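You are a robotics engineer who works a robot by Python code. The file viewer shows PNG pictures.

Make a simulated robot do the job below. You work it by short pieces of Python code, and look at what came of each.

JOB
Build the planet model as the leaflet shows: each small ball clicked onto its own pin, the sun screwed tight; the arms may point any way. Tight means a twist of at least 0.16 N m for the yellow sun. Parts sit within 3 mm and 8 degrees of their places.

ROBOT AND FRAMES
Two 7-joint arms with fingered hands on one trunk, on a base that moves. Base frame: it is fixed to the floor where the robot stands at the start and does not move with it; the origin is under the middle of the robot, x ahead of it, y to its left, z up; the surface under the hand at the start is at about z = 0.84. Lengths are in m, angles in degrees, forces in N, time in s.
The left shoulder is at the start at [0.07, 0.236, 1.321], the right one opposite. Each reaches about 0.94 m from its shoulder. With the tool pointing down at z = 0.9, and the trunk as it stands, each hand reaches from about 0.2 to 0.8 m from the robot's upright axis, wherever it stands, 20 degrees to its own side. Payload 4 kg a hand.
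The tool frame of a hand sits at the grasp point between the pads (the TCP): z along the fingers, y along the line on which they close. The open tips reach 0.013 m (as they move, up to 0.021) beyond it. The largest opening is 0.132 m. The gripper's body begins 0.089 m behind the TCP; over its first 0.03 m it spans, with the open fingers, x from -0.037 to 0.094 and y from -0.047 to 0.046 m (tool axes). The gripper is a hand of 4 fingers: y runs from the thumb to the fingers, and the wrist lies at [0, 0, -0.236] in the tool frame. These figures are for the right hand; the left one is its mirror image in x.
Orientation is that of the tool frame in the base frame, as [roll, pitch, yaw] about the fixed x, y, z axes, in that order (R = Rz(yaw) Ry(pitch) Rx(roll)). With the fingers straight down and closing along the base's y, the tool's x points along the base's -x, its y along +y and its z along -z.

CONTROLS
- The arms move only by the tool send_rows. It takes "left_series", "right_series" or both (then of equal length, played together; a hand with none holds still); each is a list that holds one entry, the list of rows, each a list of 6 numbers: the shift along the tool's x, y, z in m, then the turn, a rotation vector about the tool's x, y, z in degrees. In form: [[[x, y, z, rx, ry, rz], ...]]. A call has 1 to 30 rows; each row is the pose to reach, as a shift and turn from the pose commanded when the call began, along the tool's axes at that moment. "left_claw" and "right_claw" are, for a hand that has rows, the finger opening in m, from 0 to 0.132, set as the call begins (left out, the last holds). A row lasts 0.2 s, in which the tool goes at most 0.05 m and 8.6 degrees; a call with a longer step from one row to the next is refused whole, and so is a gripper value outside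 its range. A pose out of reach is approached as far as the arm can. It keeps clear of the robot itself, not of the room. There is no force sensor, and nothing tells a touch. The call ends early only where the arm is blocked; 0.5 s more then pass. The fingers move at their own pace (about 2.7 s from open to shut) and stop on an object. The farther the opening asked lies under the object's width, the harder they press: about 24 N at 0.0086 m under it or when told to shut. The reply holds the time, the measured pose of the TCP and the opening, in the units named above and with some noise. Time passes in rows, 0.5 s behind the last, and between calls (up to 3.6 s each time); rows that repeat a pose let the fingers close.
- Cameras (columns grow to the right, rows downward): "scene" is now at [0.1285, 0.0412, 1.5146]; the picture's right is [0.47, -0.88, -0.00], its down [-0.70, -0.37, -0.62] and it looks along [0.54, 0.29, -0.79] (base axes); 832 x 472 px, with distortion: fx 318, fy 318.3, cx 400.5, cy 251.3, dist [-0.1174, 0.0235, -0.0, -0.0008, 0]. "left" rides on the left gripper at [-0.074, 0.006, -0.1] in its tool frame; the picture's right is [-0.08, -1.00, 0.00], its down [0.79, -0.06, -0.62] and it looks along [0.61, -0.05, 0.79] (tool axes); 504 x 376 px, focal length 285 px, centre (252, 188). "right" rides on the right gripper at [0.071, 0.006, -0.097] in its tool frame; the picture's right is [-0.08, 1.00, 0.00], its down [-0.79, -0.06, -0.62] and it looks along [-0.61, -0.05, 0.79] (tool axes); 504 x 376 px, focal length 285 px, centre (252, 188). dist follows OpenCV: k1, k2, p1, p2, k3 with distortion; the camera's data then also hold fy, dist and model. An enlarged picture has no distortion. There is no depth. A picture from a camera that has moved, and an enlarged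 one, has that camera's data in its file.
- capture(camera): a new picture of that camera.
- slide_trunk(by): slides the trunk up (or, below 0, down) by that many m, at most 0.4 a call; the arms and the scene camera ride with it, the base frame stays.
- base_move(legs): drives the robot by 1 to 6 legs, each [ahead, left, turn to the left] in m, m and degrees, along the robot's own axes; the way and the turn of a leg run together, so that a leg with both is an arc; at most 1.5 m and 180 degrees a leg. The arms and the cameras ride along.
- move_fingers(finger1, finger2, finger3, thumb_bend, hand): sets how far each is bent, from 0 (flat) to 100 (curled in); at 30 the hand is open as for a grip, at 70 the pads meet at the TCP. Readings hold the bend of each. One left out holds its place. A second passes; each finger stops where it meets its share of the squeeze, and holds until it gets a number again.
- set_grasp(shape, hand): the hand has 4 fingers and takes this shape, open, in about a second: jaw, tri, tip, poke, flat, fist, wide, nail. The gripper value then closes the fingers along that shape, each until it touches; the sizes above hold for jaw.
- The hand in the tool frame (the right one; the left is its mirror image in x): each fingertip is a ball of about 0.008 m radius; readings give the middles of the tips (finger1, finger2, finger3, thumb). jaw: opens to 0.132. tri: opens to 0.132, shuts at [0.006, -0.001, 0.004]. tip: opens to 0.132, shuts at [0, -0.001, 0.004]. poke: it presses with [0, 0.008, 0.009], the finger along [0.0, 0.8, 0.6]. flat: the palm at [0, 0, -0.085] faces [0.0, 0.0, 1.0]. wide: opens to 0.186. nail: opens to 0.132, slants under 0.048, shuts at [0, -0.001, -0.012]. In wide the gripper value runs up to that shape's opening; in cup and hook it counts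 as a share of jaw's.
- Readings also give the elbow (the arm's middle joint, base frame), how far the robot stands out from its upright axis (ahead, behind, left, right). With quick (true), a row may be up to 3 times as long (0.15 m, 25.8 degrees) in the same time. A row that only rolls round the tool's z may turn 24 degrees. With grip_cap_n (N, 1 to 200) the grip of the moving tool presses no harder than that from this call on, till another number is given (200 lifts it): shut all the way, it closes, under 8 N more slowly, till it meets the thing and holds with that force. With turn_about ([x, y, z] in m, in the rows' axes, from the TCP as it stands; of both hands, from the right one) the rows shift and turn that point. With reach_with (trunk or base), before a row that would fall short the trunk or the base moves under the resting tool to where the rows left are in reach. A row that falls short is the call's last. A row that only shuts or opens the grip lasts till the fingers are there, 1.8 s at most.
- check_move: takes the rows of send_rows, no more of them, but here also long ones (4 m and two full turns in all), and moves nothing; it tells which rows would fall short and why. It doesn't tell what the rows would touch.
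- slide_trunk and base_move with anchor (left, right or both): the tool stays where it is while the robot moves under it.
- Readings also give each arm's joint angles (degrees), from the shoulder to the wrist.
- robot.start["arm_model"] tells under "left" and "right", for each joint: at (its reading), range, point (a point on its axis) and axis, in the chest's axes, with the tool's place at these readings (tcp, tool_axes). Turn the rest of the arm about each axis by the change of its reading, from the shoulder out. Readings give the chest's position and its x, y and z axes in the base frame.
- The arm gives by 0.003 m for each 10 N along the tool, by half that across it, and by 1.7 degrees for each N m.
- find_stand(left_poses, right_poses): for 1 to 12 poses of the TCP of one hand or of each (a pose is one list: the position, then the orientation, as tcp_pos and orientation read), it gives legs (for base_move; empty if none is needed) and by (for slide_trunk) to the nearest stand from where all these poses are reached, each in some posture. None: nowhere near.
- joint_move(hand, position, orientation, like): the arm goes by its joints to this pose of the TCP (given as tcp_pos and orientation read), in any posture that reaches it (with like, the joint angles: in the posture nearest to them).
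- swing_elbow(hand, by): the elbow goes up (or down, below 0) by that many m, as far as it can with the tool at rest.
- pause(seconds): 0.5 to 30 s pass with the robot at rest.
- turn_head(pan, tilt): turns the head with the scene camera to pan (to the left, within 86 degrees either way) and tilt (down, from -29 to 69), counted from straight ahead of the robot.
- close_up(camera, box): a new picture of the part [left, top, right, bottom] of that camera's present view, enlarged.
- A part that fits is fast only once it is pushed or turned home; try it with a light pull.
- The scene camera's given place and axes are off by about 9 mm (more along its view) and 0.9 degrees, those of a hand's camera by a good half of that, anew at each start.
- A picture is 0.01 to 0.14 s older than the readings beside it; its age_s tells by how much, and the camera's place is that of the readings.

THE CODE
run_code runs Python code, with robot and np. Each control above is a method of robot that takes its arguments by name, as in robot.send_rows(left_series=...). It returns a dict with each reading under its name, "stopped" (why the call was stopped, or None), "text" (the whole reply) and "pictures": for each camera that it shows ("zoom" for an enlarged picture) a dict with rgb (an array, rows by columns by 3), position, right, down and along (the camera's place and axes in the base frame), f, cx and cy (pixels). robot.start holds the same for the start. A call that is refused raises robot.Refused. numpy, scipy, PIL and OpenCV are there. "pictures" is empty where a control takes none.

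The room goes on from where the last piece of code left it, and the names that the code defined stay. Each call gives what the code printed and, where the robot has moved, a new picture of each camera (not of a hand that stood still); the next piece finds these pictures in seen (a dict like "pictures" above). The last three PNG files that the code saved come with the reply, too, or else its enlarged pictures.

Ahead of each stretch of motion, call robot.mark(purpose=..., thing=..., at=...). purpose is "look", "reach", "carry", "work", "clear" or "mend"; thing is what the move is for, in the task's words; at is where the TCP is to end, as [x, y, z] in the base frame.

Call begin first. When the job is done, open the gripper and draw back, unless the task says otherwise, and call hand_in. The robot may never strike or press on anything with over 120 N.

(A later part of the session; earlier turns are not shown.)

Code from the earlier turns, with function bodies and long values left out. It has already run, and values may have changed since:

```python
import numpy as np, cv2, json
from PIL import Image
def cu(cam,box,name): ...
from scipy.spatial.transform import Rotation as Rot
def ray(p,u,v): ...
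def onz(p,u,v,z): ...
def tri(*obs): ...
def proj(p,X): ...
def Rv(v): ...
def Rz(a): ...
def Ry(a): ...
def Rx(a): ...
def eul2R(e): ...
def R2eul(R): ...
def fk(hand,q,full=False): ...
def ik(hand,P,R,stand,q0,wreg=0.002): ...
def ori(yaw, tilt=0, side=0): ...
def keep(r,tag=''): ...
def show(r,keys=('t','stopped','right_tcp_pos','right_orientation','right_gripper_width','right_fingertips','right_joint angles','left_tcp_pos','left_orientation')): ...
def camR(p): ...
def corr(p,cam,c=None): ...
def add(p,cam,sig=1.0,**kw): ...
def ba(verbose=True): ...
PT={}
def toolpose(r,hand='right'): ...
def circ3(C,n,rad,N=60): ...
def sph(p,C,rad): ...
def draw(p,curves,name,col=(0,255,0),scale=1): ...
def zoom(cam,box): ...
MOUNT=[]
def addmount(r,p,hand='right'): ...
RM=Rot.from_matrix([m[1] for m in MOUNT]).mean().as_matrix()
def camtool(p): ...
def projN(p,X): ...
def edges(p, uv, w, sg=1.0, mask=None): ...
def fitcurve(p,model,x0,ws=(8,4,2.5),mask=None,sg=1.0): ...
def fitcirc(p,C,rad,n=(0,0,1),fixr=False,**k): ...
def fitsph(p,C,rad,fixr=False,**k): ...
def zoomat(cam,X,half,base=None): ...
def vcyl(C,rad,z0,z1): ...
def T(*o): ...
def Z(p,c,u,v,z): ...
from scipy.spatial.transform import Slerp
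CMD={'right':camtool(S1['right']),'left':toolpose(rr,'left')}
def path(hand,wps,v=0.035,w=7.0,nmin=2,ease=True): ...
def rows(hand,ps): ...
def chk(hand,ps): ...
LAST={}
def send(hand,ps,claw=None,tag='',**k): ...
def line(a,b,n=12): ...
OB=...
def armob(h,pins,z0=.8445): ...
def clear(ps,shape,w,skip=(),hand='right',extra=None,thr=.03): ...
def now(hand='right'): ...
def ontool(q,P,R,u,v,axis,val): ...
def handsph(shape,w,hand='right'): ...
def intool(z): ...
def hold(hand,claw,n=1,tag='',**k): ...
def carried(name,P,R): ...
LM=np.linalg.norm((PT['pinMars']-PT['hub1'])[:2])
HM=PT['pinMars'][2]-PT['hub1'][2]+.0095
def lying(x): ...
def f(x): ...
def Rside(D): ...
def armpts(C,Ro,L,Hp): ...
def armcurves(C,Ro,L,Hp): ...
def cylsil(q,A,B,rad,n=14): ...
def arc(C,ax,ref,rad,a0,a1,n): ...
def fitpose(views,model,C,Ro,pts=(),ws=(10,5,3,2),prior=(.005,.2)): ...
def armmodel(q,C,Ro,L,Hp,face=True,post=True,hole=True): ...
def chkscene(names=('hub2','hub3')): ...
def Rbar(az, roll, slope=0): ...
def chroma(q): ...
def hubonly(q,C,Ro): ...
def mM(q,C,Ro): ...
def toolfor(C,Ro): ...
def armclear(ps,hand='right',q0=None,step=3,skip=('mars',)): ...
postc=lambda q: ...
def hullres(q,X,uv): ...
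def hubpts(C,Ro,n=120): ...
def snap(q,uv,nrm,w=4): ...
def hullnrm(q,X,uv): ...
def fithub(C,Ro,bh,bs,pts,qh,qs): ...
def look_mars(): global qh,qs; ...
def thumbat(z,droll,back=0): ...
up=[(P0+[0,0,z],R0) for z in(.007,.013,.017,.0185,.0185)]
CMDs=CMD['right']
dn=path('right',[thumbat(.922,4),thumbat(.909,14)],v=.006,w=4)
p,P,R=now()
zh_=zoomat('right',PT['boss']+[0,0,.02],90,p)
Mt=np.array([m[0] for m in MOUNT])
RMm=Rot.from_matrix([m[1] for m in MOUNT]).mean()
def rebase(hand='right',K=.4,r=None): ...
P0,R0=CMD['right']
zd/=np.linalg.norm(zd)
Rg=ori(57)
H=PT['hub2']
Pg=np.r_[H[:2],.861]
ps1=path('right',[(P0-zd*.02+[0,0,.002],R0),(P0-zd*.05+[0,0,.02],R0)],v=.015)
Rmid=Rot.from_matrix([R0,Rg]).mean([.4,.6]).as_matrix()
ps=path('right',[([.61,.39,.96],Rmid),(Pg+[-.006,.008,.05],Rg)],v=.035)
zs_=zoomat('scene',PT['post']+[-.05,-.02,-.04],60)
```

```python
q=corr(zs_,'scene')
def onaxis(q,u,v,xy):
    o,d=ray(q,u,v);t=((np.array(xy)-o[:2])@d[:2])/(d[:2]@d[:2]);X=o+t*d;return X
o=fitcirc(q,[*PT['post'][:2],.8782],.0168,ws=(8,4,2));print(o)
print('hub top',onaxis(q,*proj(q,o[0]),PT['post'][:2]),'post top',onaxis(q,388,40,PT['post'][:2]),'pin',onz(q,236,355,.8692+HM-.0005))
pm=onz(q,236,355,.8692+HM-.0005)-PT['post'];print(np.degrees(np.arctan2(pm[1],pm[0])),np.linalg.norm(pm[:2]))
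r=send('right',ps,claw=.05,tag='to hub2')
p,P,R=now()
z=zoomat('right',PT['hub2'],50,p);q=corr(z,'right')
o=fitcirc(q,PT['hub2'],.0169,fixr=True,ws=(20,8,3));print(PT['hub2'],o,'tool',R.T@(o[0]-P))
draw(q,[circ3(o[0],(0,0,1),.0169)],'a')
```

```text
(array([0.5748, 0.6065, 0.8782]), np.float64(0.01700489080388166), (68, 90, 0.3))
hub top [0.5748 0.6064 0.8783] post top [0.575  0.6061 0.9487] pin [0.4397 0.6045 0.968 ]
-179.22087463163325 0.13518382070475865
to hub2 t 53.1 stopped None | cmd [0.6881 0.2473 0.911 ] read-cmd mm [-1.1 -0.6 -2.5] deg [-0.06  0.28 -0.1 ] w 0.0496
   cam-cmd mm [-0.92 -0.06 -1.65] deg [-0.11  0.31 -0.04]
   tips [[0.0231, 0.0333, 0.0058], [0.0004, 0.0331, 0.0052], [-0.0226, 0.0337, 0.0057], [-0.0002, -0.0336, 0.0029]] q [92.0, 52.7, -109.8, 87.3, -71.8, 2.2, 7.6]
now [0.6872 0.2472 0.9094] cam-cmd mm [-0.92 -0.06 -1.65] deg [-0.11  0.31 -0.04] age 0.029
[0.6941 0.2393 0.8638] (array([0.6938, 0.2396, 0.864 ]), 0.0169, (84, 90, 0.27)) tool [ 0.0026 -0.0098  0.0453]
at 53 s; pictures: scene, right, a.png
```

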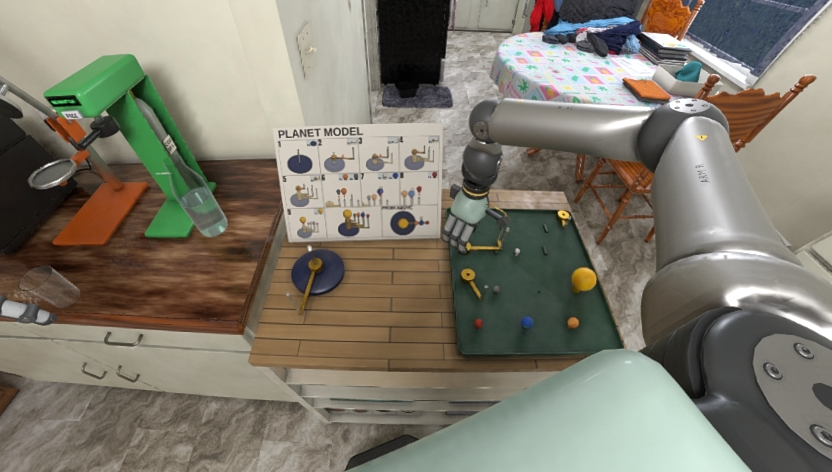

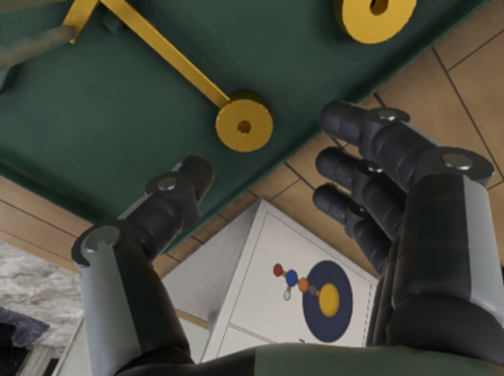

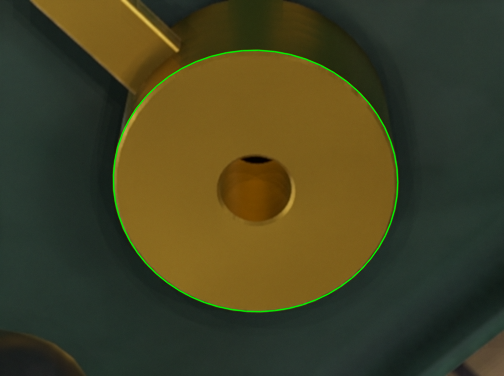

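```python
def hubtool(guess_t,half=50,ws=(20,8,3),mask=None,nrm=(0,0,1),name='a'):
    p=robot.capture(camera='right')['pictures']['right'];u,v=proj(intool(p),guess_t)
    z=zoom('right',[u-half,v-half*376/504,u+half,v+half*376/504]);q=intool(z)
    o=fitcirc(q,guess_t,.0169,n=nrm,fixr=True,ws=ws,mask=mask);o2=fitcirc(q,o[0],.0044,n=nrm,ws=(5,3))
    print('hub top in tool',o[0]*1e3,o[2],'hole',o2[0]*1e3,o2[2]);draw(q,[circ3(o[0],nrm,.0169),circ3(o2[0],nrm,o2[1])],name);return o[0],z
def relmove(obj_t,want_t,Rn,hand='right'):
    Pc,Rc=CMD[hand];return Pc+Rc@np.array(obj_t)-Rn@np.array(want_t)
OB['mars']=armpts(np.r_[PT['post'][:2],.8692],Rz(181),LM+.003,HM)
rebase(K=.6)
ht=R.T@(o[0]-P);Rg=ori(57);Pg=relmove(ht,[0,-.0005,-.003],Rg);print(Pg)
r=keep(robot.move_fingers(finger1=66,finger2=56.5,finger3=66,thumb_bend=56,hand='right'),'preshape');print(r['right_fingertips'],r['right_bend'])
r=send('right',path('right',[(Pg+[0,0,.024],Rg),(Pg,Rg)],v=.012),tag='down hub2')
ht,z=hubtool([0,-.0005,-.003])
```

```text
[0.6938 0.2398 0.8614]
[[0.0236, 0.0143, 0.0052], [-0.0007, 0.0307, 0.0046], [-0.0236, 0.0159, 0.0048], [-0.0007, -0.033, 0.0037]] [66.0, 56.0, 66.0, 56.0]
down hub2 t 56.7 stopped None | cmd [0.6938 0.2398 0.8614] read-cmd mm [1.  0.  1.5] deg [-0.05 -0.08 -0.1 ] w 0.0378
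   cam-cmd mm [0.63 0.14 0.28] deg [ 0.03 -0.08  0.01]
   tips [[0.0236, 0.0143, 0.0052], [-0.0007, 0.0307, 0.0046], [-0.0234, 0.013, 0.0053], [-0.0007, -0.033, 0.0037]] q [86.6, 51.3, -110.7, 82.6, -66.4, 0.7, 4.8]
hub top in tool [ 1.0281 -1.0871 -1.6597] (78, 90, 0.18) hole [ 1.0512 -1.1393 -1.6597] (70, 90, 0.28)
at 57 s; pictures: scene, right, a.png
```

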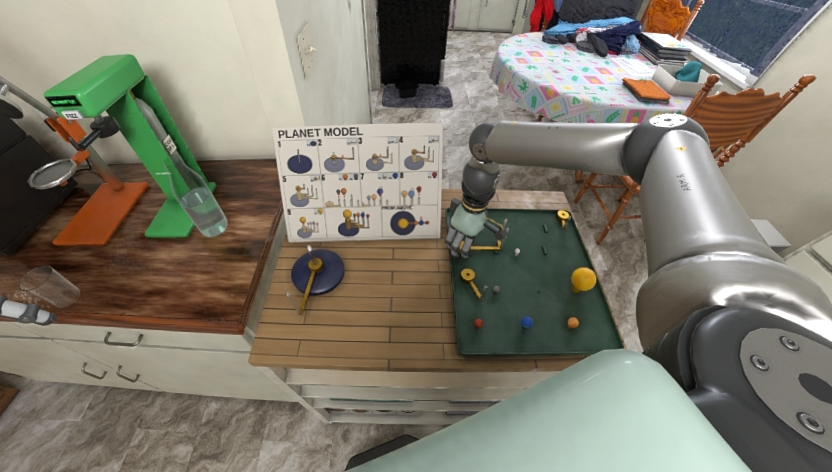

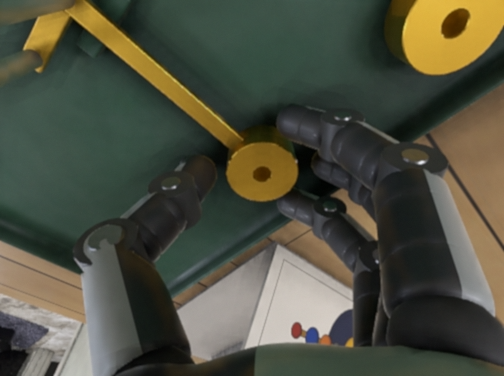

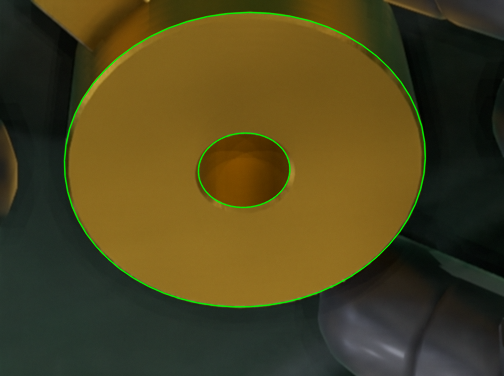

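```python
Pg=relmove(ht,[0,-.0005,-.003],Rg)
r=send('right',[(Pg,Rg)],tag='centre')
r=keep(robot.move_fingers(finger1=71.5,finger2=63,finger3=71.5,thumb_bend=62.5,hand='right'),'cage');print(r['right_fingertips'],r['right_bend'])
ht,z0=hubtool([0,-.0005,-.003],name='a')
robot.mark(purpose='carry',thing='second arm onto the post',at=[0.575,0.606,0.894])
r=send('right',path('right',[(Pg+[0,0,.012],Rg)],v=.005),tag='lift earth');print(r['right_bend'])
ht,z1=hubtool(ht,name='b');s1=zoomat('scene',[.71,.17,.9],45)
r=keep(robot.pause(seconds=1.5));print(r['right_fingertips'],r['right_bend'])
ht,z2=hubtool(ht,name='c');s2=zoomat('scene',[.71,.17,.9],45)
Image.fromarray(np.hstack([z0['rgb'],z2['rgb']])).save('a.png')
q=corr(s2,'scene');draw(q,[[PT['pinE']+[0,0,.012]],[PT['pinMoon']+[0,0,.012]]],'b')
Image.fromarray(np.dstack([s1['rgb'][...,0],s2['rgb'][...,0],s2['rgb'][...,0]])).save('c.png')
```

```text
centre t 57.4 stopped None | cmd [0.6937 0.2386 0.8601] read-cmd mm [ 3.3 -0.8  2.4] deg [ 0.14  0.03 -0.3 ] w 0.0378
   cam-cmd mm [-0.66 -0.41  0.37] deg [ 0.09 -0.08 -0.14]
   tips [[0.0236, 0.0143, 0.0052], [-0.0007, 0.0307, 0.0046], [-0.0235, 0.0153, 0.0062], [-0.0007, -0.033, 0.0037]] q [86.5, 51.5, -110.7, 82.5, -66.2, 0.7, 4.6]
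[[0.0225, 0.0053, 0.0029], [-0.0001, 0.0232, 0.0057], [-0.0233, 0.0084, 0.0047], [0.0003, -0.0221, 0.0041]] [72.0, 61.0, 70.0, 62.0]
hub top in tool [ 0.2964  0.74   -3.1225] (62, 90, 0.35) hole [ 0.3441  0.7263 -3.1225] (70, 90, 0.23)
lift earth t 60.1 stopped None | cmd [0.6937 0.2386 0.8721] read-cmd mm [1.2 0.4 0.3] deg [-0.  -0.  -0.1] w 0.0235
   cam-cmd mm [-0.88  1.7   1.11] deg [ 0.04 -0.05 -0.16]
   tips [[0.0241, 0.0067, 0.0045], [-0.0001, 0.0232, 0.0057], [-0.0229, 0.0058, 0.0054], [0.0, -0.0242, 0.0042]] q [87.6, 52.0, -110.2, 83.8, -67.7, 0.7, 5.1]
[70.0, 61.0, 71.0, 62.0]
hub top in tool [ 3.0744 -0.3995 -5.427 ] (15, 90, 1.23) hole [ 3.5765 -0.4105 -5.427 ] (56, 90, 0.47)
[[0.0237, 0.0042, 0.0043], [-0.0004, 0.0199, 0.0051], [-0.0232, 0.0005, 0.0033], [0.0001, -0.026, 0.0056]] [72.0, 63.0, 73.0, 63.0]
hub top in tool [ 3.7754 -2.0029 -4.5035] (25, 90, 1.25) hole [ 3.5176 -2.7125 -4.5035] (31, 90, 0.42)
at 62 s; pictures: scene, right, a.png, b.png, c.png
```

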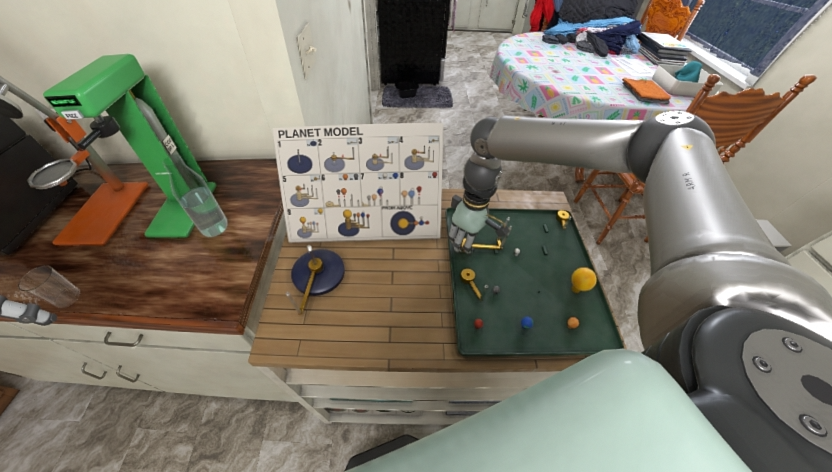

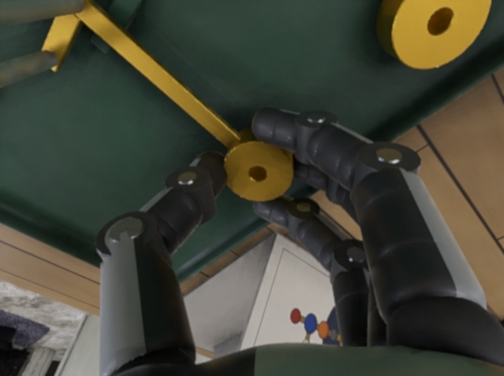

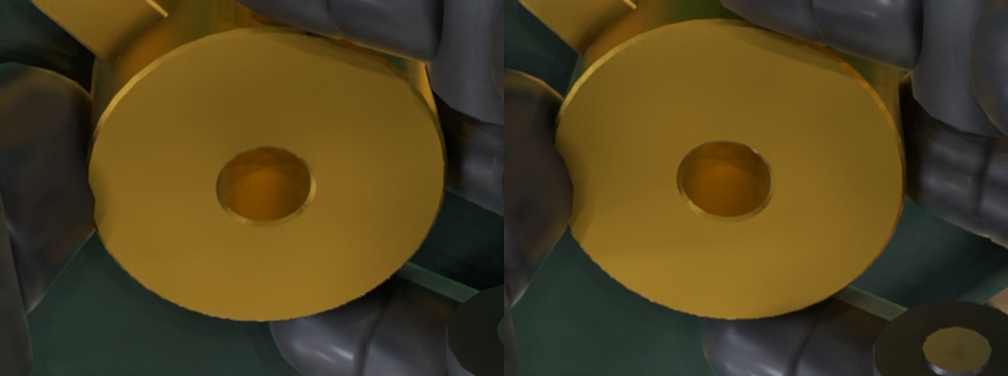

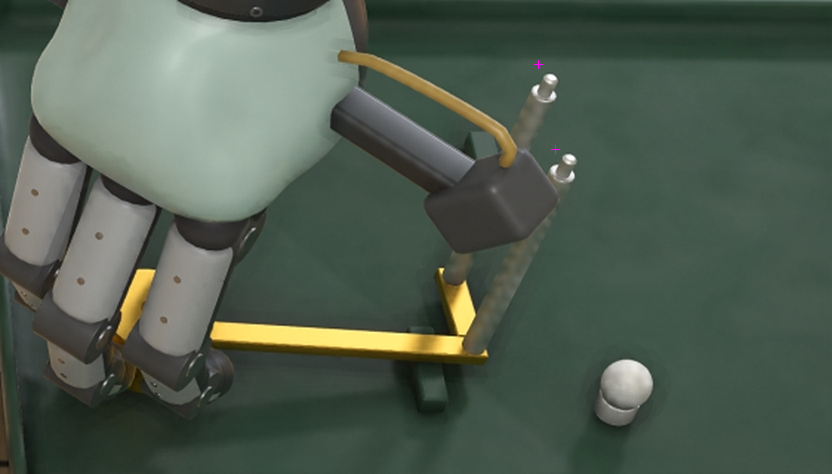

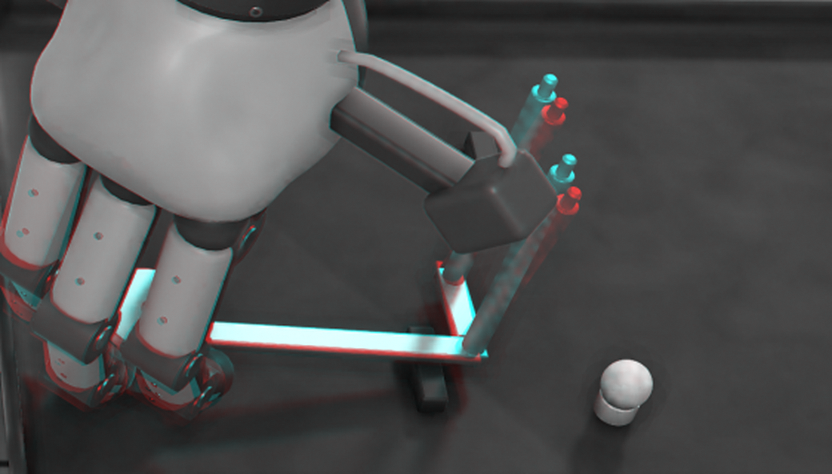

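```python
bx=[205,125,315,215]
g1=zoom('right',bx)
r=keep(robot.pause(seconds=1.5));print(r['right_fingertips'],r['right_bend'])
g2=zoom('right',bx);s3=zoomat('scene',[.71,.17,.9],45)
Image.fromarray(np.dstack([g1['rgb'][...,0],g2['rgb'][...,0],g2['rgb'][...,0]])).resize((1008,752)).save('a.png')
Image.fromarray(np.dstack([s2['rgb'][...,0],s3['rgb'][...,0],s3['rgb'][...,0]])).save('c.png')
```

```text
[[0.023, 0.0018, 0.0036], [-0.0004, 0.0219, 0.006], [-0.0232, 0.0005, 0.0033], [-0.0006, -0.0241, 0.0061]] [73.0, 61.0, 73.0, 65.0]
at 63 s; pictures: scene, right, a.png, c.png
```

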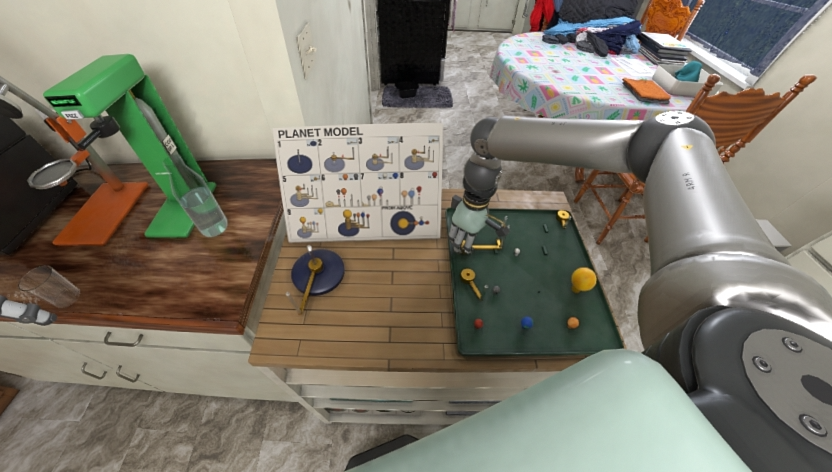

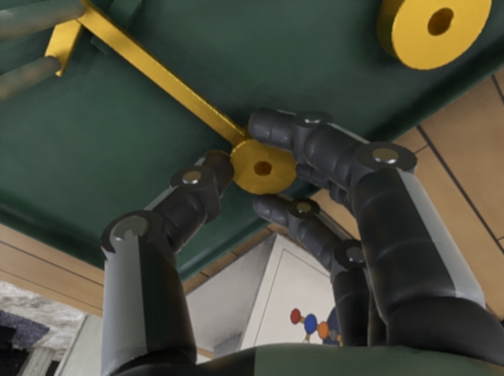

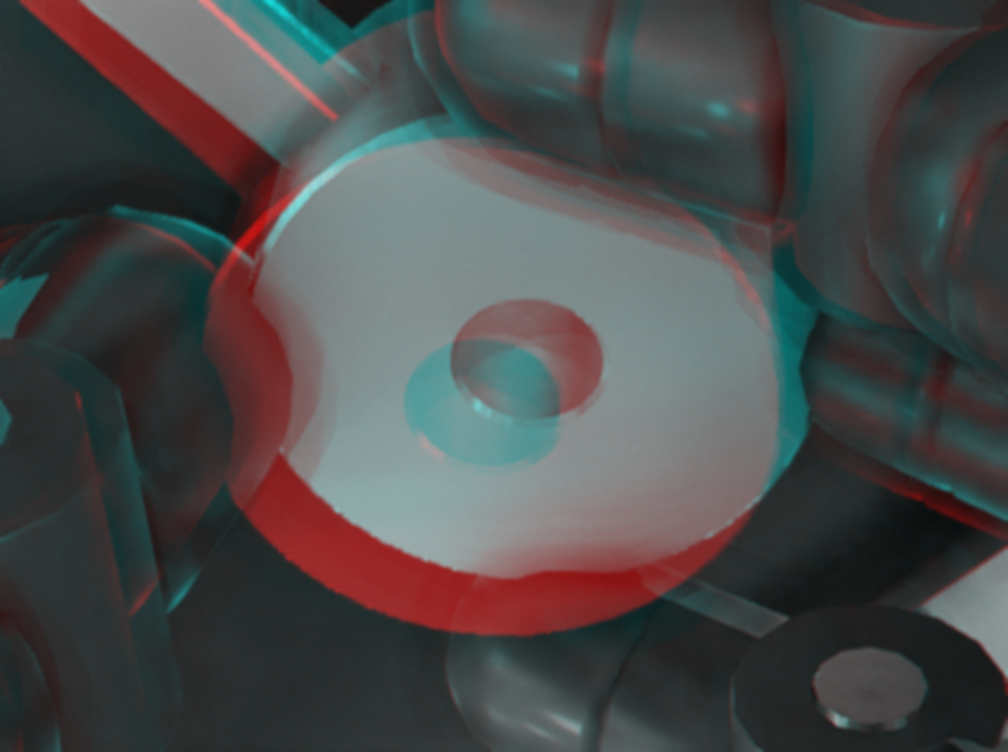

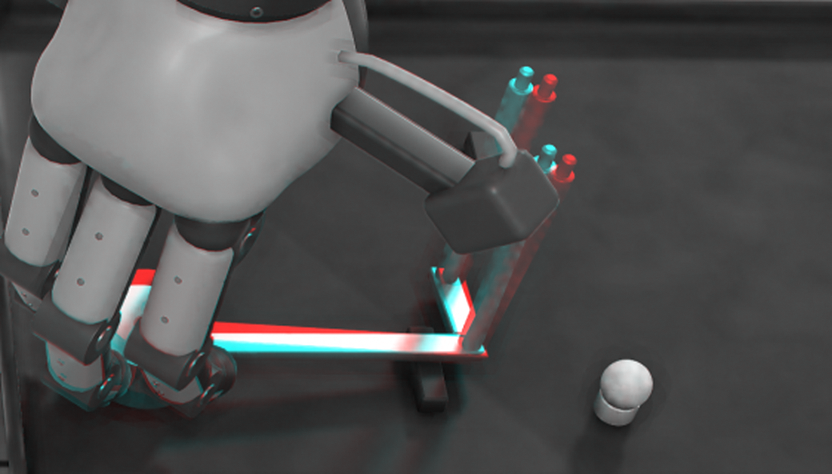

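```python
robot.mark(purpose='mend',thing='second arm, slipped back onto the tray',at=[0.694,0.239,0.861])
P0,R0=CMD['right']
r=send('right',[(P0,R0),(P0+[0,0,.002],R0)]+[(P0+[0,0,z],ori(y)) for z,y in((.008,55),(.016,50),(.022,46),(.024,44))],claw=.05,tag='release')
r=keep(robot.set_grasp(shape='tip',hand='right'),'tip');print(r['right_fingertips'],r['right_bend'])
ht,z=hubtool([0,-.001,.032],name='a')
p,P,R=now();print(P+R@ht)
s=zoomat('scene',[.71,.17,.9],45);q=corr(s,'scene');draw(q,[[PT['pinE']],[PT['pinMoon']]],'b')
```

```text
release t 64.8 stopped None | cmd [0.6937 0.2386 0.8961] read-cmd mm [-0.5 -0.1  0.8] deg [-0.14  0.   -0.2 ] w 0.0534
   cam-cmd mm [-1.    0.39  0.31] deg [-0.15 -0.11 -0.19]
   tips [[0.0229, 0.0335, 0.0045], [0.0006, 0.0397, 0.0055], [-0.0232, 0.0333, 0.0048], [-0.0001, -0.0356, 0.0024]] q [88.7, 53.3, -107.1, 85.5, -71.8, 0.4, 18.4]
[[0.0232, 0.0964, -0.0065], [0.0, 0.0726, 0.006], [-0.0228, 0.0981, -0.0083], [-0.0008, -0.0723, 0.0044]] [9.0, 30.0, 5.0, 32.0]
hub top in tool [ 1.0294 -1.3635 32.2277] (82, 90, 0.21) hole [ 1.078  -1.4757 32.2277] (74, 90, 0.28)
now [0.6926 0.2391 0.8963] cam-cmd mm [-1.11  0.48  0.19] deg [-0.15 -0.09 -0.11] age 0.024
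[0.6928 0.2373 0.864 ]
at 66 s; pictures: scene, right, a.png, b.png
```

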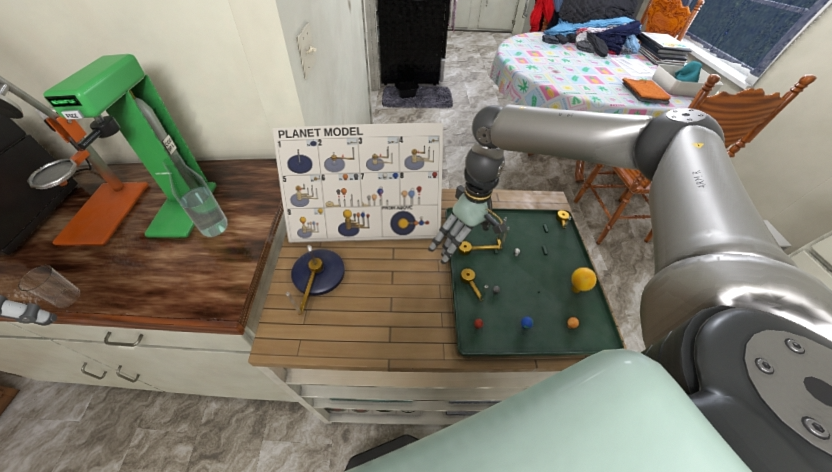

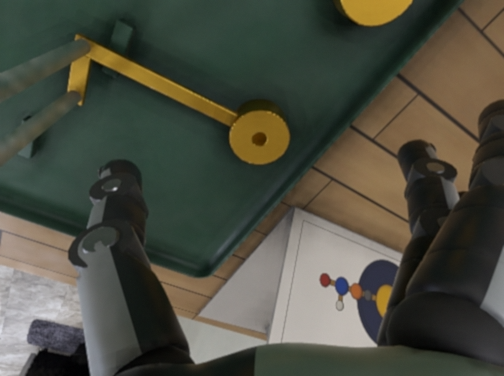

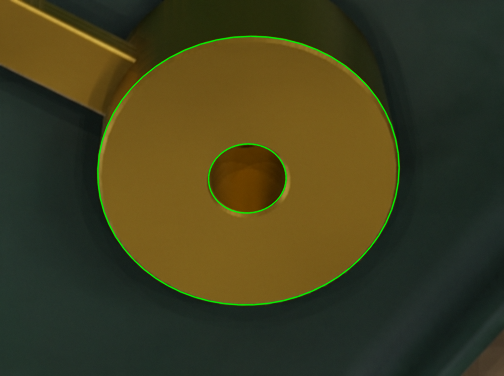

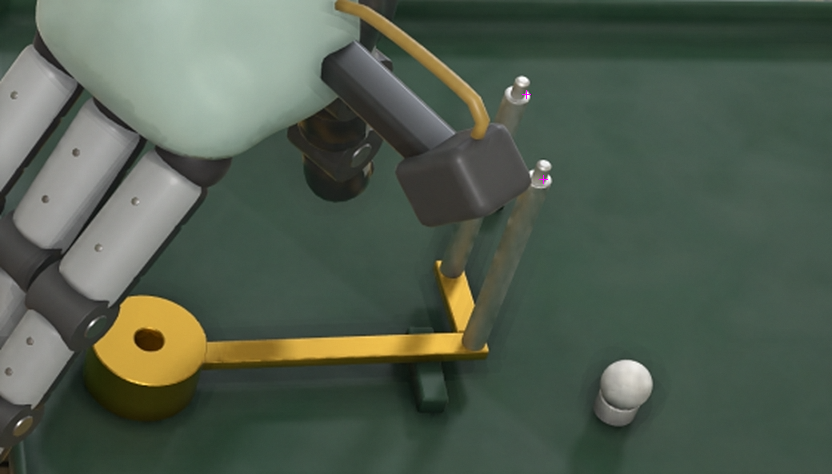

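```python
rebase(K=.5)
Rg=ori(47);Pg=relmove(ht,[0,-.0008,-.004],Rg);print(Pg)
P0,R0=CMD['right']
ps=[(P0+(Pg-P0)*[1,1,0]*a+[0,0,-z],Slerp([0,1],Rot.from_matrix([R0,Rg]))(a).as_matrix()) for a,z in zip(np.linspace(.15,1,8),np.linspace(.001,.012,8))]
ps+=[(Pg+[0,0,z],Rg) for z in(.018,.012,.006,.002,0)]
r=send('right',ps,claw=.045,tag='down hub2 tip')
ht,z=hubtool([0,-.0008,-.004],name='a')
```

```text
[0.6929 0.2375 0.8601]
down hub2 tip t 68.8 stopped None | cmd [0.6929 0.2375 0.8601] read-cmd mm [ 0.4 -0.4  0.3] deg [-0.07 -0.07  0.1 ] w 0.0454
   cam-cmd mm [-0.42 -0.82  0.48] deg [-0.16  0.09  0.2 ]
   tips [[0.0224, 0.1013, -0.0125], [-0.0002, 0.0299, 0.0049], [-0.0227, 0.0997, -0.0084], [0.0, -0.0325, 0.0034]] q [86.2, 51.8, -110.2, 83.0, -66.6, 0.3, 14.3]
hub top in tool [-0.4436 -0.2661 -3.5935] (78, 90, 0.25) hole [-0.4082 -0.3631 -3.5935] (71, 90, 0.19)
at 69 s; pictures: scene, right, a.png
```

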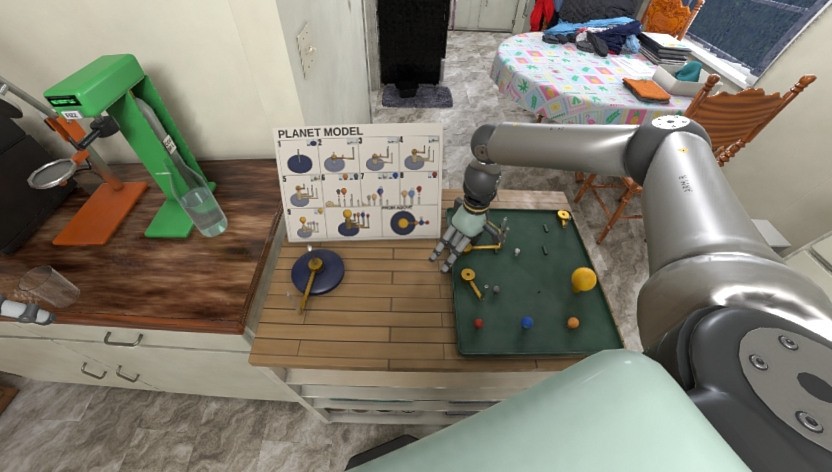

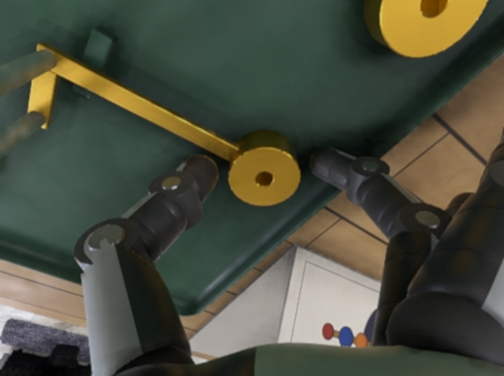

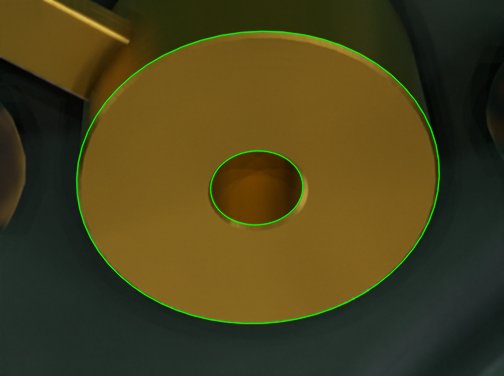

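```python
bx=[205,125,315,215]
r=send('right',[CMD['right']]*4,claw=.029,tag='pinch');print(r['right_bend'])
g0=zoom('right',bx);s0=zoomat('scene',[.71,.17,.9],45)
r=send('right',path('right',[(Pg+[0,0,.012],Rg)],v=.005),tag='lift earth');print(r['right_bend'])
g1=zoom('right',bx);s1=zoomat('scene',[.71,.17,.9],45)
r=keep(robot.pause(seconds=1.5));print(r['right_fingertips'],r['right_bend'])
g2=zoom('right',bx);s2=zoomat('scene',[.71,.17,.9],45)
def rgb3(a,b,c,name,sc=1):
    im=Image.fromarray(np.dstack([a['rgb'][...,0],b['rgb'][...,0],c['rgb'][...,0]]));im.resize((int(im.width*sc),int(im.height*sc))).save(name+'.png')
rgb3(g0,g1,g2,'a',2);rgb3(s0,s1,s2,'b')
```

```text
pinch t 70.7 stopped None | cmd [0.6929 0.2375 0.8601] read-cmd mm [ 0.5 -0.3  0.6] deg [ 0.01 -0.14  0.1 ] w 0.0298
   cam-cmd mm [-0.21 -0.77  0.81] deg [-0.14  0.08  0.21]
   tips [[0.0232, 0.0883, -0.0002], [-0.0006, 0.0216, 0.0049], [-0.0234, 0.0903, -0.0024], [0.0007, -0.0252, 0.0039]] q [86.2, 51.9, -110.2, 83.0, -66.6, 0.3, 14.3]
[16.0, 62.0, 13.0, 60.0]
lift earth t 72.0 stopped None | cmd [0.6929 0.2375 0.8721] read-cmd mm [3.  0.4 0.5] deg [-0.07 -0.07  0.1 ] w 0.0299
   cam-cmd mm [ 1.49 -2.01  1.5 ] deg [-0.1   0.02  0.21]
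   tips [[0.0234, 0.0897, -0.0027], [-0.0006, 0.0216, 0.0049], [-0.0229, 0.089, -0.0025], [0.0, -0.0262, 0.0035]] q [87.4, 52.3, -109.7, 83.7, -68.1, 0.7, 14.4]
[14.0, 61.0, 14.0, 60.0]
[[0.0236, 0.1016, -0.0122], [-0.0008, 0.023, 0.0051], [-0.0229, 0.1025, -0.0121], [-0.0001, -0.0248, 0.0044]] [1.0, 61.0, 1.0, 61.0]
at 74 s; pictures: scene, right, a.png, b.png
```

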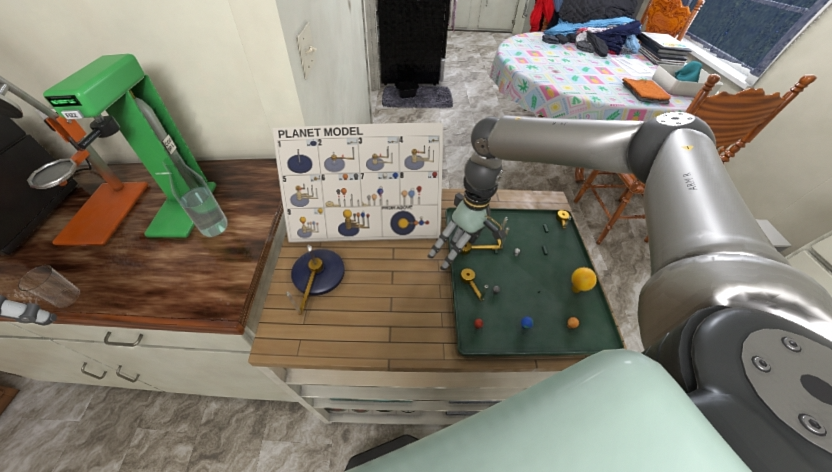

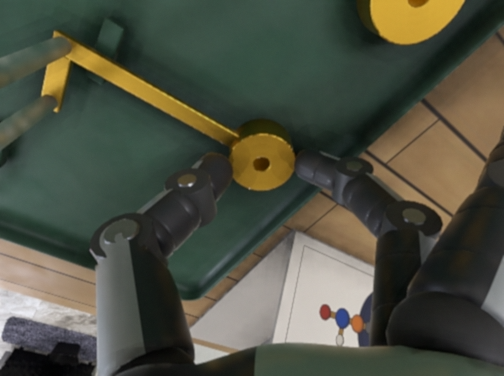

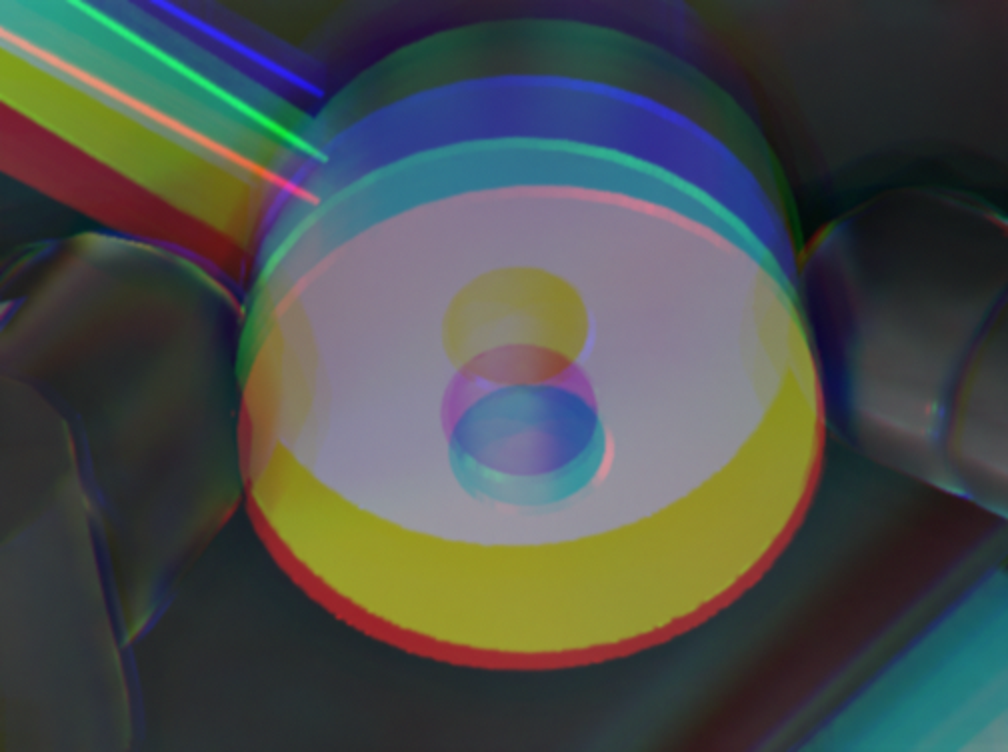

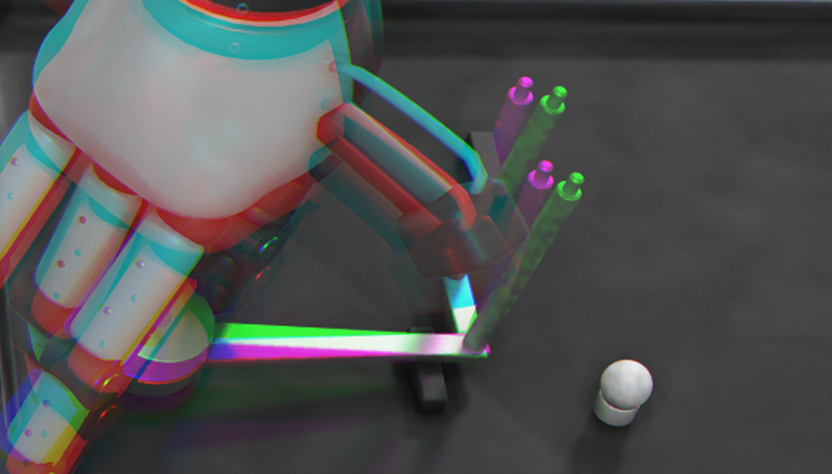

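```python
def fitface(q,C,n0,ws=(12,6,3),mask=None):
    n0=np.array(n0,float)
    def model(x):
        n=n0+np.array([x[3],x[4],0])*20;n/=np.linalg.norm(n)
        return np.array(circ3(x[:3],n,.0169,90))
    x,i=fitcurve(q,model,[*C,0,0],ws=ws,mask=mask);n=n0+np.array([x[3],x[4],0])*20
    return x[:3],n/np.linalg.norm(n),i
ims=[]
for g,C in((g0,[-.0004,-.0005,-.0036]),(g1,[.0006,-.001,-.002])):
    q=intool(g);o=fitface(q,C,(0,0,1));print(o[0]*1e3,np.degrees(o[1][:2]),o[2])
    gg=dict(q);gg['rgb']=np.clip(255*(q['rgb']/255.)**.6,0,255).astype(np.uint8)
    ims.append(draw(gg,[circ3(o[0],o[1],.0169),sph(q,[0,-.0255,.0038],.0095),sph(q,[-.0005,.0218,.005],.008)],'a',scale=2))
Image.fromarray(ims[0]).save('a.png');Image.fromarray(ims[1]).save('b.png')
g=zoom('right',[150,125,390,260]);gg=dict(intool(g));gg['rgb']=np.clip(255*(g['rgb']/255.)**.6,0,255).astype(np.uint8)
draw(gg,[sph(gg,[0,-.0248,.0040],.0095),sph(gg,[-.0005,.0228,.005],.008)],'c',scale=2)
```

```text
[-0.9363 -0.8103 -2.5917] [-0.7853 -0.1855] (70, 90, 0.3)
[ 0.51   -1.109  -1.2597] [-5.4833  3.8308] (70, 90, 0.14)
at 74 s; pictures: a.png, b.png, c.png
```

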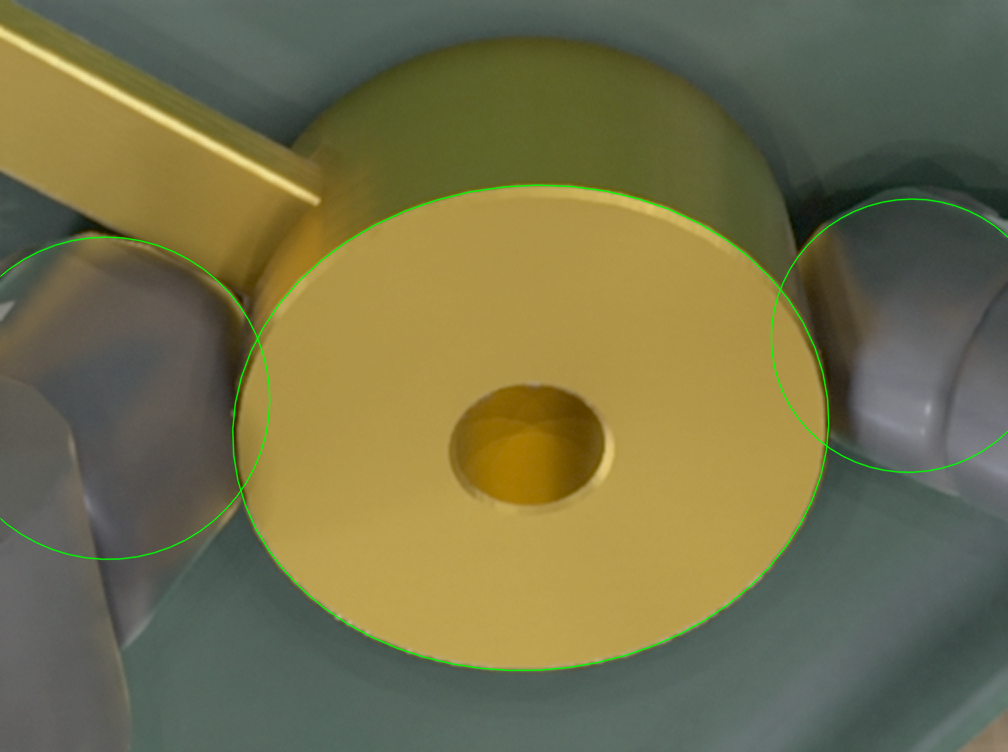

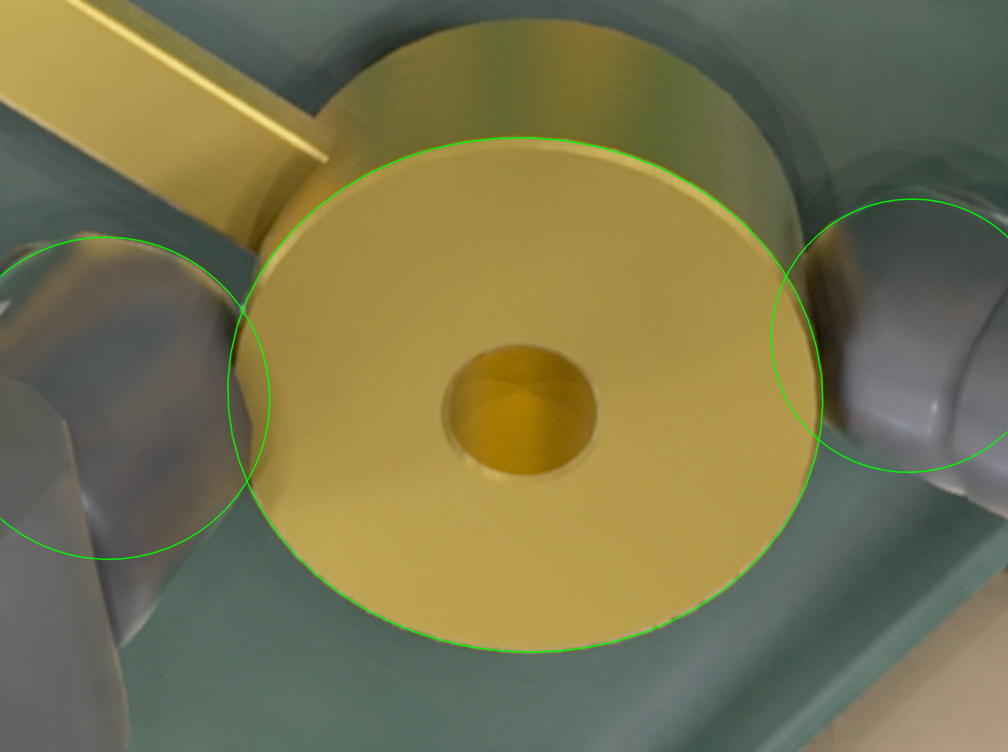

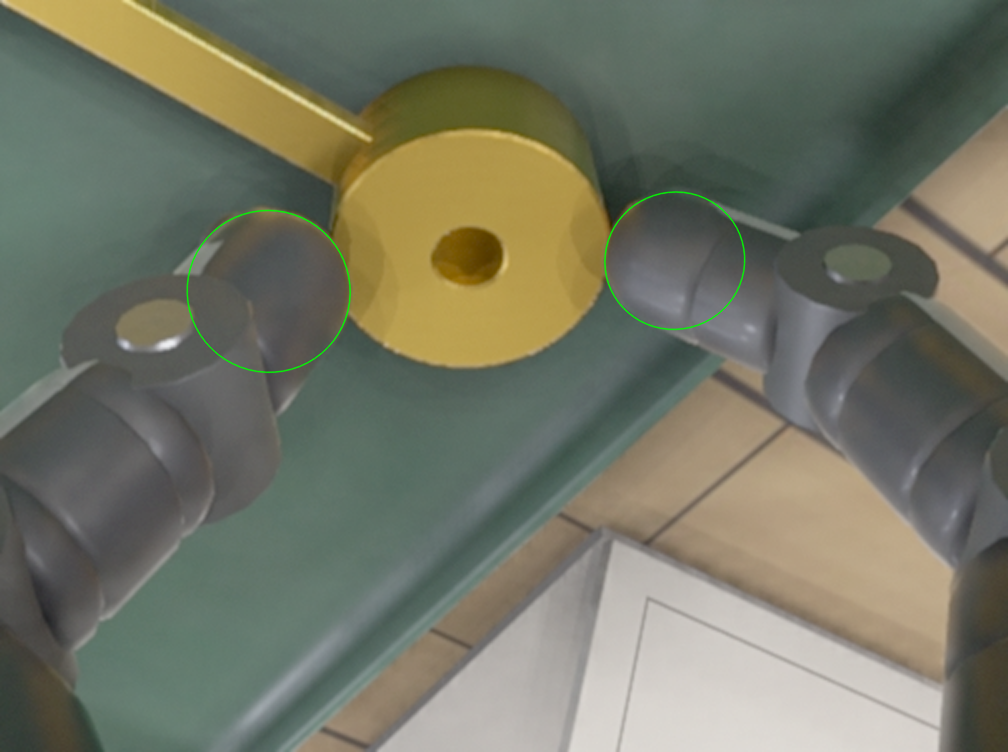

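```python
ht,z=hubtool([0,-.001,.008],name='c');p,P,R=now()
HE=CMD['right'][0]+CMD['right'][1]@ht;print(HE,P+R@ht)
zz=zoom('right',[0,0,200,150]);Image.fromarray(zz['rgb']).resize((1008,752)).save('a.png')
s=zoomat('scene',[.71,.17,.88],40);Image.fromarray(s['rgb']).save('b.png')
```

```text
hub top in tool [-0.3043 -1.0615  8.6208] (66, 90, 0.18) hole [-0.252  -1.1342  8.6208] (72, 90, 0.21)
now [0.6937 0.2374 0.8721] cam-cmd mm [ 0.76 -0.12 -0.01] deg [-0.11 -0.09  0.1 ] age 0.03
[0.6939 0.237  0.8635] [0.6947 0.2369 0.8635]
at 74 s; pictures: c.png, a.png, b.png
```

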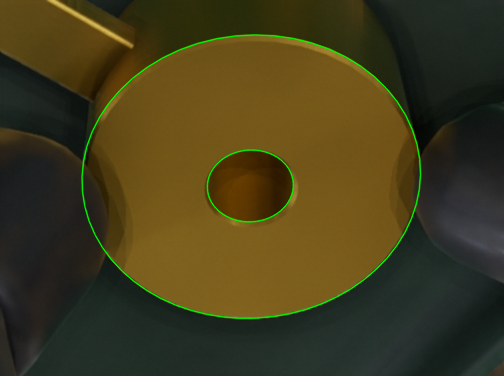

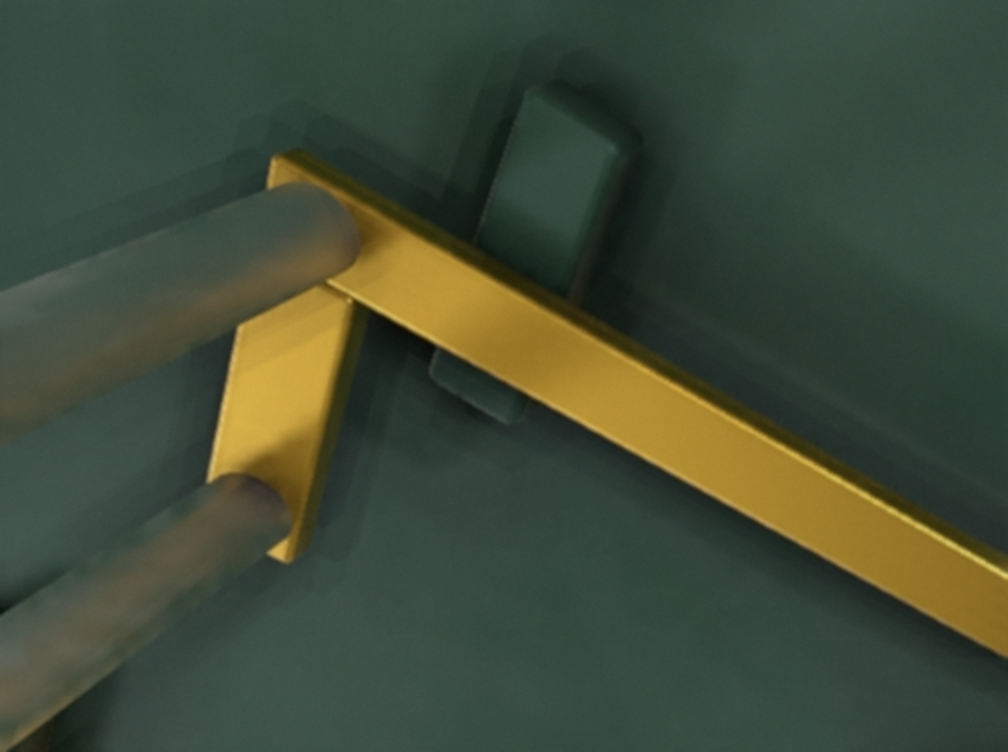

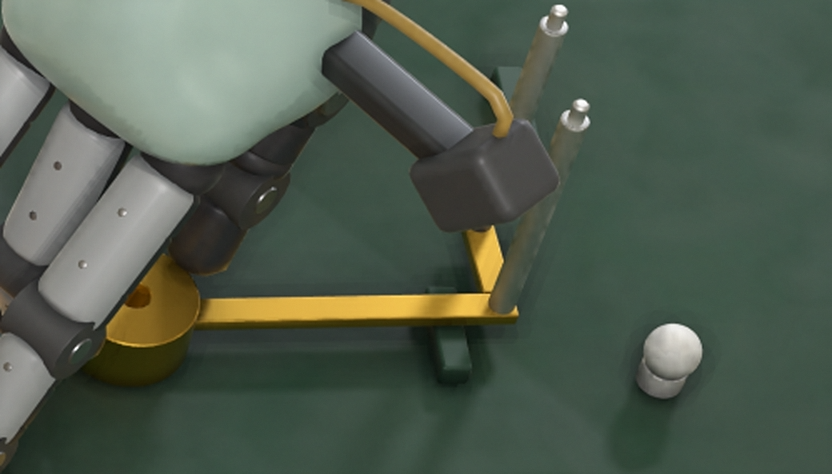

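```python
q=corr(s,'scene');pe=onz(q,581,104,.9349);pmn=onz(q,560,10,.9388);print(pe,pmn)
HE=np.array([.6941,.2370,.8637]);d=pe-HE;AZE=np.degrees(np.arctan2(d[1],d[0]));print(AZE,np.linalg.norm(d[:2]))
qh=corr(zz,'right');RoE=Rz(AZE)
for nm,uv,z_ in(('sup',(528,92),.8528),('sup',(618,150),.8528),('sup',(432,370),.8528),('sup',(508,422),.8528),('bar',(330,283),.8565),('bar',(1000,650),.8565),('bar',(275,158),.8565),('bar',(1000,575),.8565),('side',(288,560),.8565)):
    print(nm,np.round(RoE.T@(onz(qh,uv[0]/2,uv[1]/2,z_)-HE)*1e3,1))
LE=.098;HPE=.9349-.8547;MOON=RoE.T@(pmn-HE+[0,0,.009]);print(MOON)
CE=HE-[0,0,.009]
def earthpts(C,Ro):
    X,r_=armpts(C,Ro,LE,HPE);ex,ey,ez=Ro.T
    return np.vstack([X,line(C+ex*LE,C+ex*LE+ey*.028,8),line(C+ex*LE+ey*.028,C+ex*LE+ey*.028+ez*(HPE+.001),20)]),r_
OB['earth']=earthpts(CE,RoE)
def bargrip(C,az,r_mid,w=.008,roll=6.2,up=.0007):
    # camera on the hub side; thumb lowered so both tip centres are level
    R=ori(az)@Rx(-roll)
    mid=np.array([0,-.0008,.0038])
    return C+Rz(az)@[r_mid,0,up]-R@mid,R
Pb,Rb2=bargrip(CE,AZE,.047);print(Pb,Rb2@np.array([0,-.0127,.0026]),Rb2@np.array([0,.0105,.0051]))
P0,R0=CMD['right']
ps=path('right',[(P0+[0,0,.022],R0)]);CMDs=CMD['right'];CMD['right']=ps[-1]
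ps2=path('right',[(P0+[0,-.003,.028],ori(0)),(P0+[.002,-.012,.028],ori(-50)),(Pb+[0,0,.018],Rb2)],v=.02,w=8);print(len(ps2))
for i,pp in enumerate(ps2):
    if i%2==0 or i==len(ps2)-1: w_=max(.024,.132-.049*.2*i);print(i,round(w_,3),end=' ');clear([pp],'jaw',w_,thr=.025)
CMD['right']=CMDs;chk('right',ps+ps2)
```

```text
[0.711  0.1412 0.9349] [0.7384 0.1455 0.9388]
-80.00879221422127 0.09724110236923708
sup [ 86.9 -18.4 -10.9]
sup [ 79.7 -18.1 -10.9]
sup [ 88.4   7.8 -10.9]
sup [ 81.6   8.8 -10.9]
bar [96.   3.  -7.2]
bar [34.5  3.7 -7.2]
bar [101.4  -4.4  -7.2]
bar [37.9 -3.4 -7.2]
side [94.6 30.7 -7.2]
[0.0978 0.0278 0.0841]
[0.7026 0.1908 0.8593] [-0.0122 -0.0021 -0.004 ] [ 0.0108  0.0019 -0.0039]
20
0 0.132 clearances {'earth': (0.0242, 0.0, (0.0, -0.075, -0.019))}
2 0.112 clearances {'earth': (0.0172, 0.0, (0.0, -0.073, -0.019))}
4 0.093 clearances {'earth': (0.0215, 0.0, (0.0, -0.063, -0.019))}
6 0.073 clearances {'earth': (0.0241, 0.0, (0.0, -0.059, -0.047))}
8 0.054 clearances {}
10 0.034 clearances {'earth': (0.0233, 0.0, (0.0, 0.025, 0.005))}
12 0.024 clearances {'earth': (0.0228, 0.0, (0.0, 0.02, 0.005))}
14 0.024 clearances {'earth': (0.0224, 0.0, (0.023, 0.02, 0.005))}
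16 0.024 clearances {'earth': (0.0128, 0.0, (0.023, 0.02, 0.005))}
18 0.024 clearances {'earth': (0.0099, 0.0, (0.023, 0.02, 0.005))}
19 0.024 clearances {'earth': (0.0112, 0.0, (0.023, 0.02, 0.005))}
22 rows: every row is in reach
right fingertips at the last pose, as now bent (base frame): [[0.798, 0.231, 0.901], [0.726, 0.195, 0.876], [0.806, 0.185, 0.901], [0.679, 0.187, 0.872]]
at 74 s; pictures: scene
```

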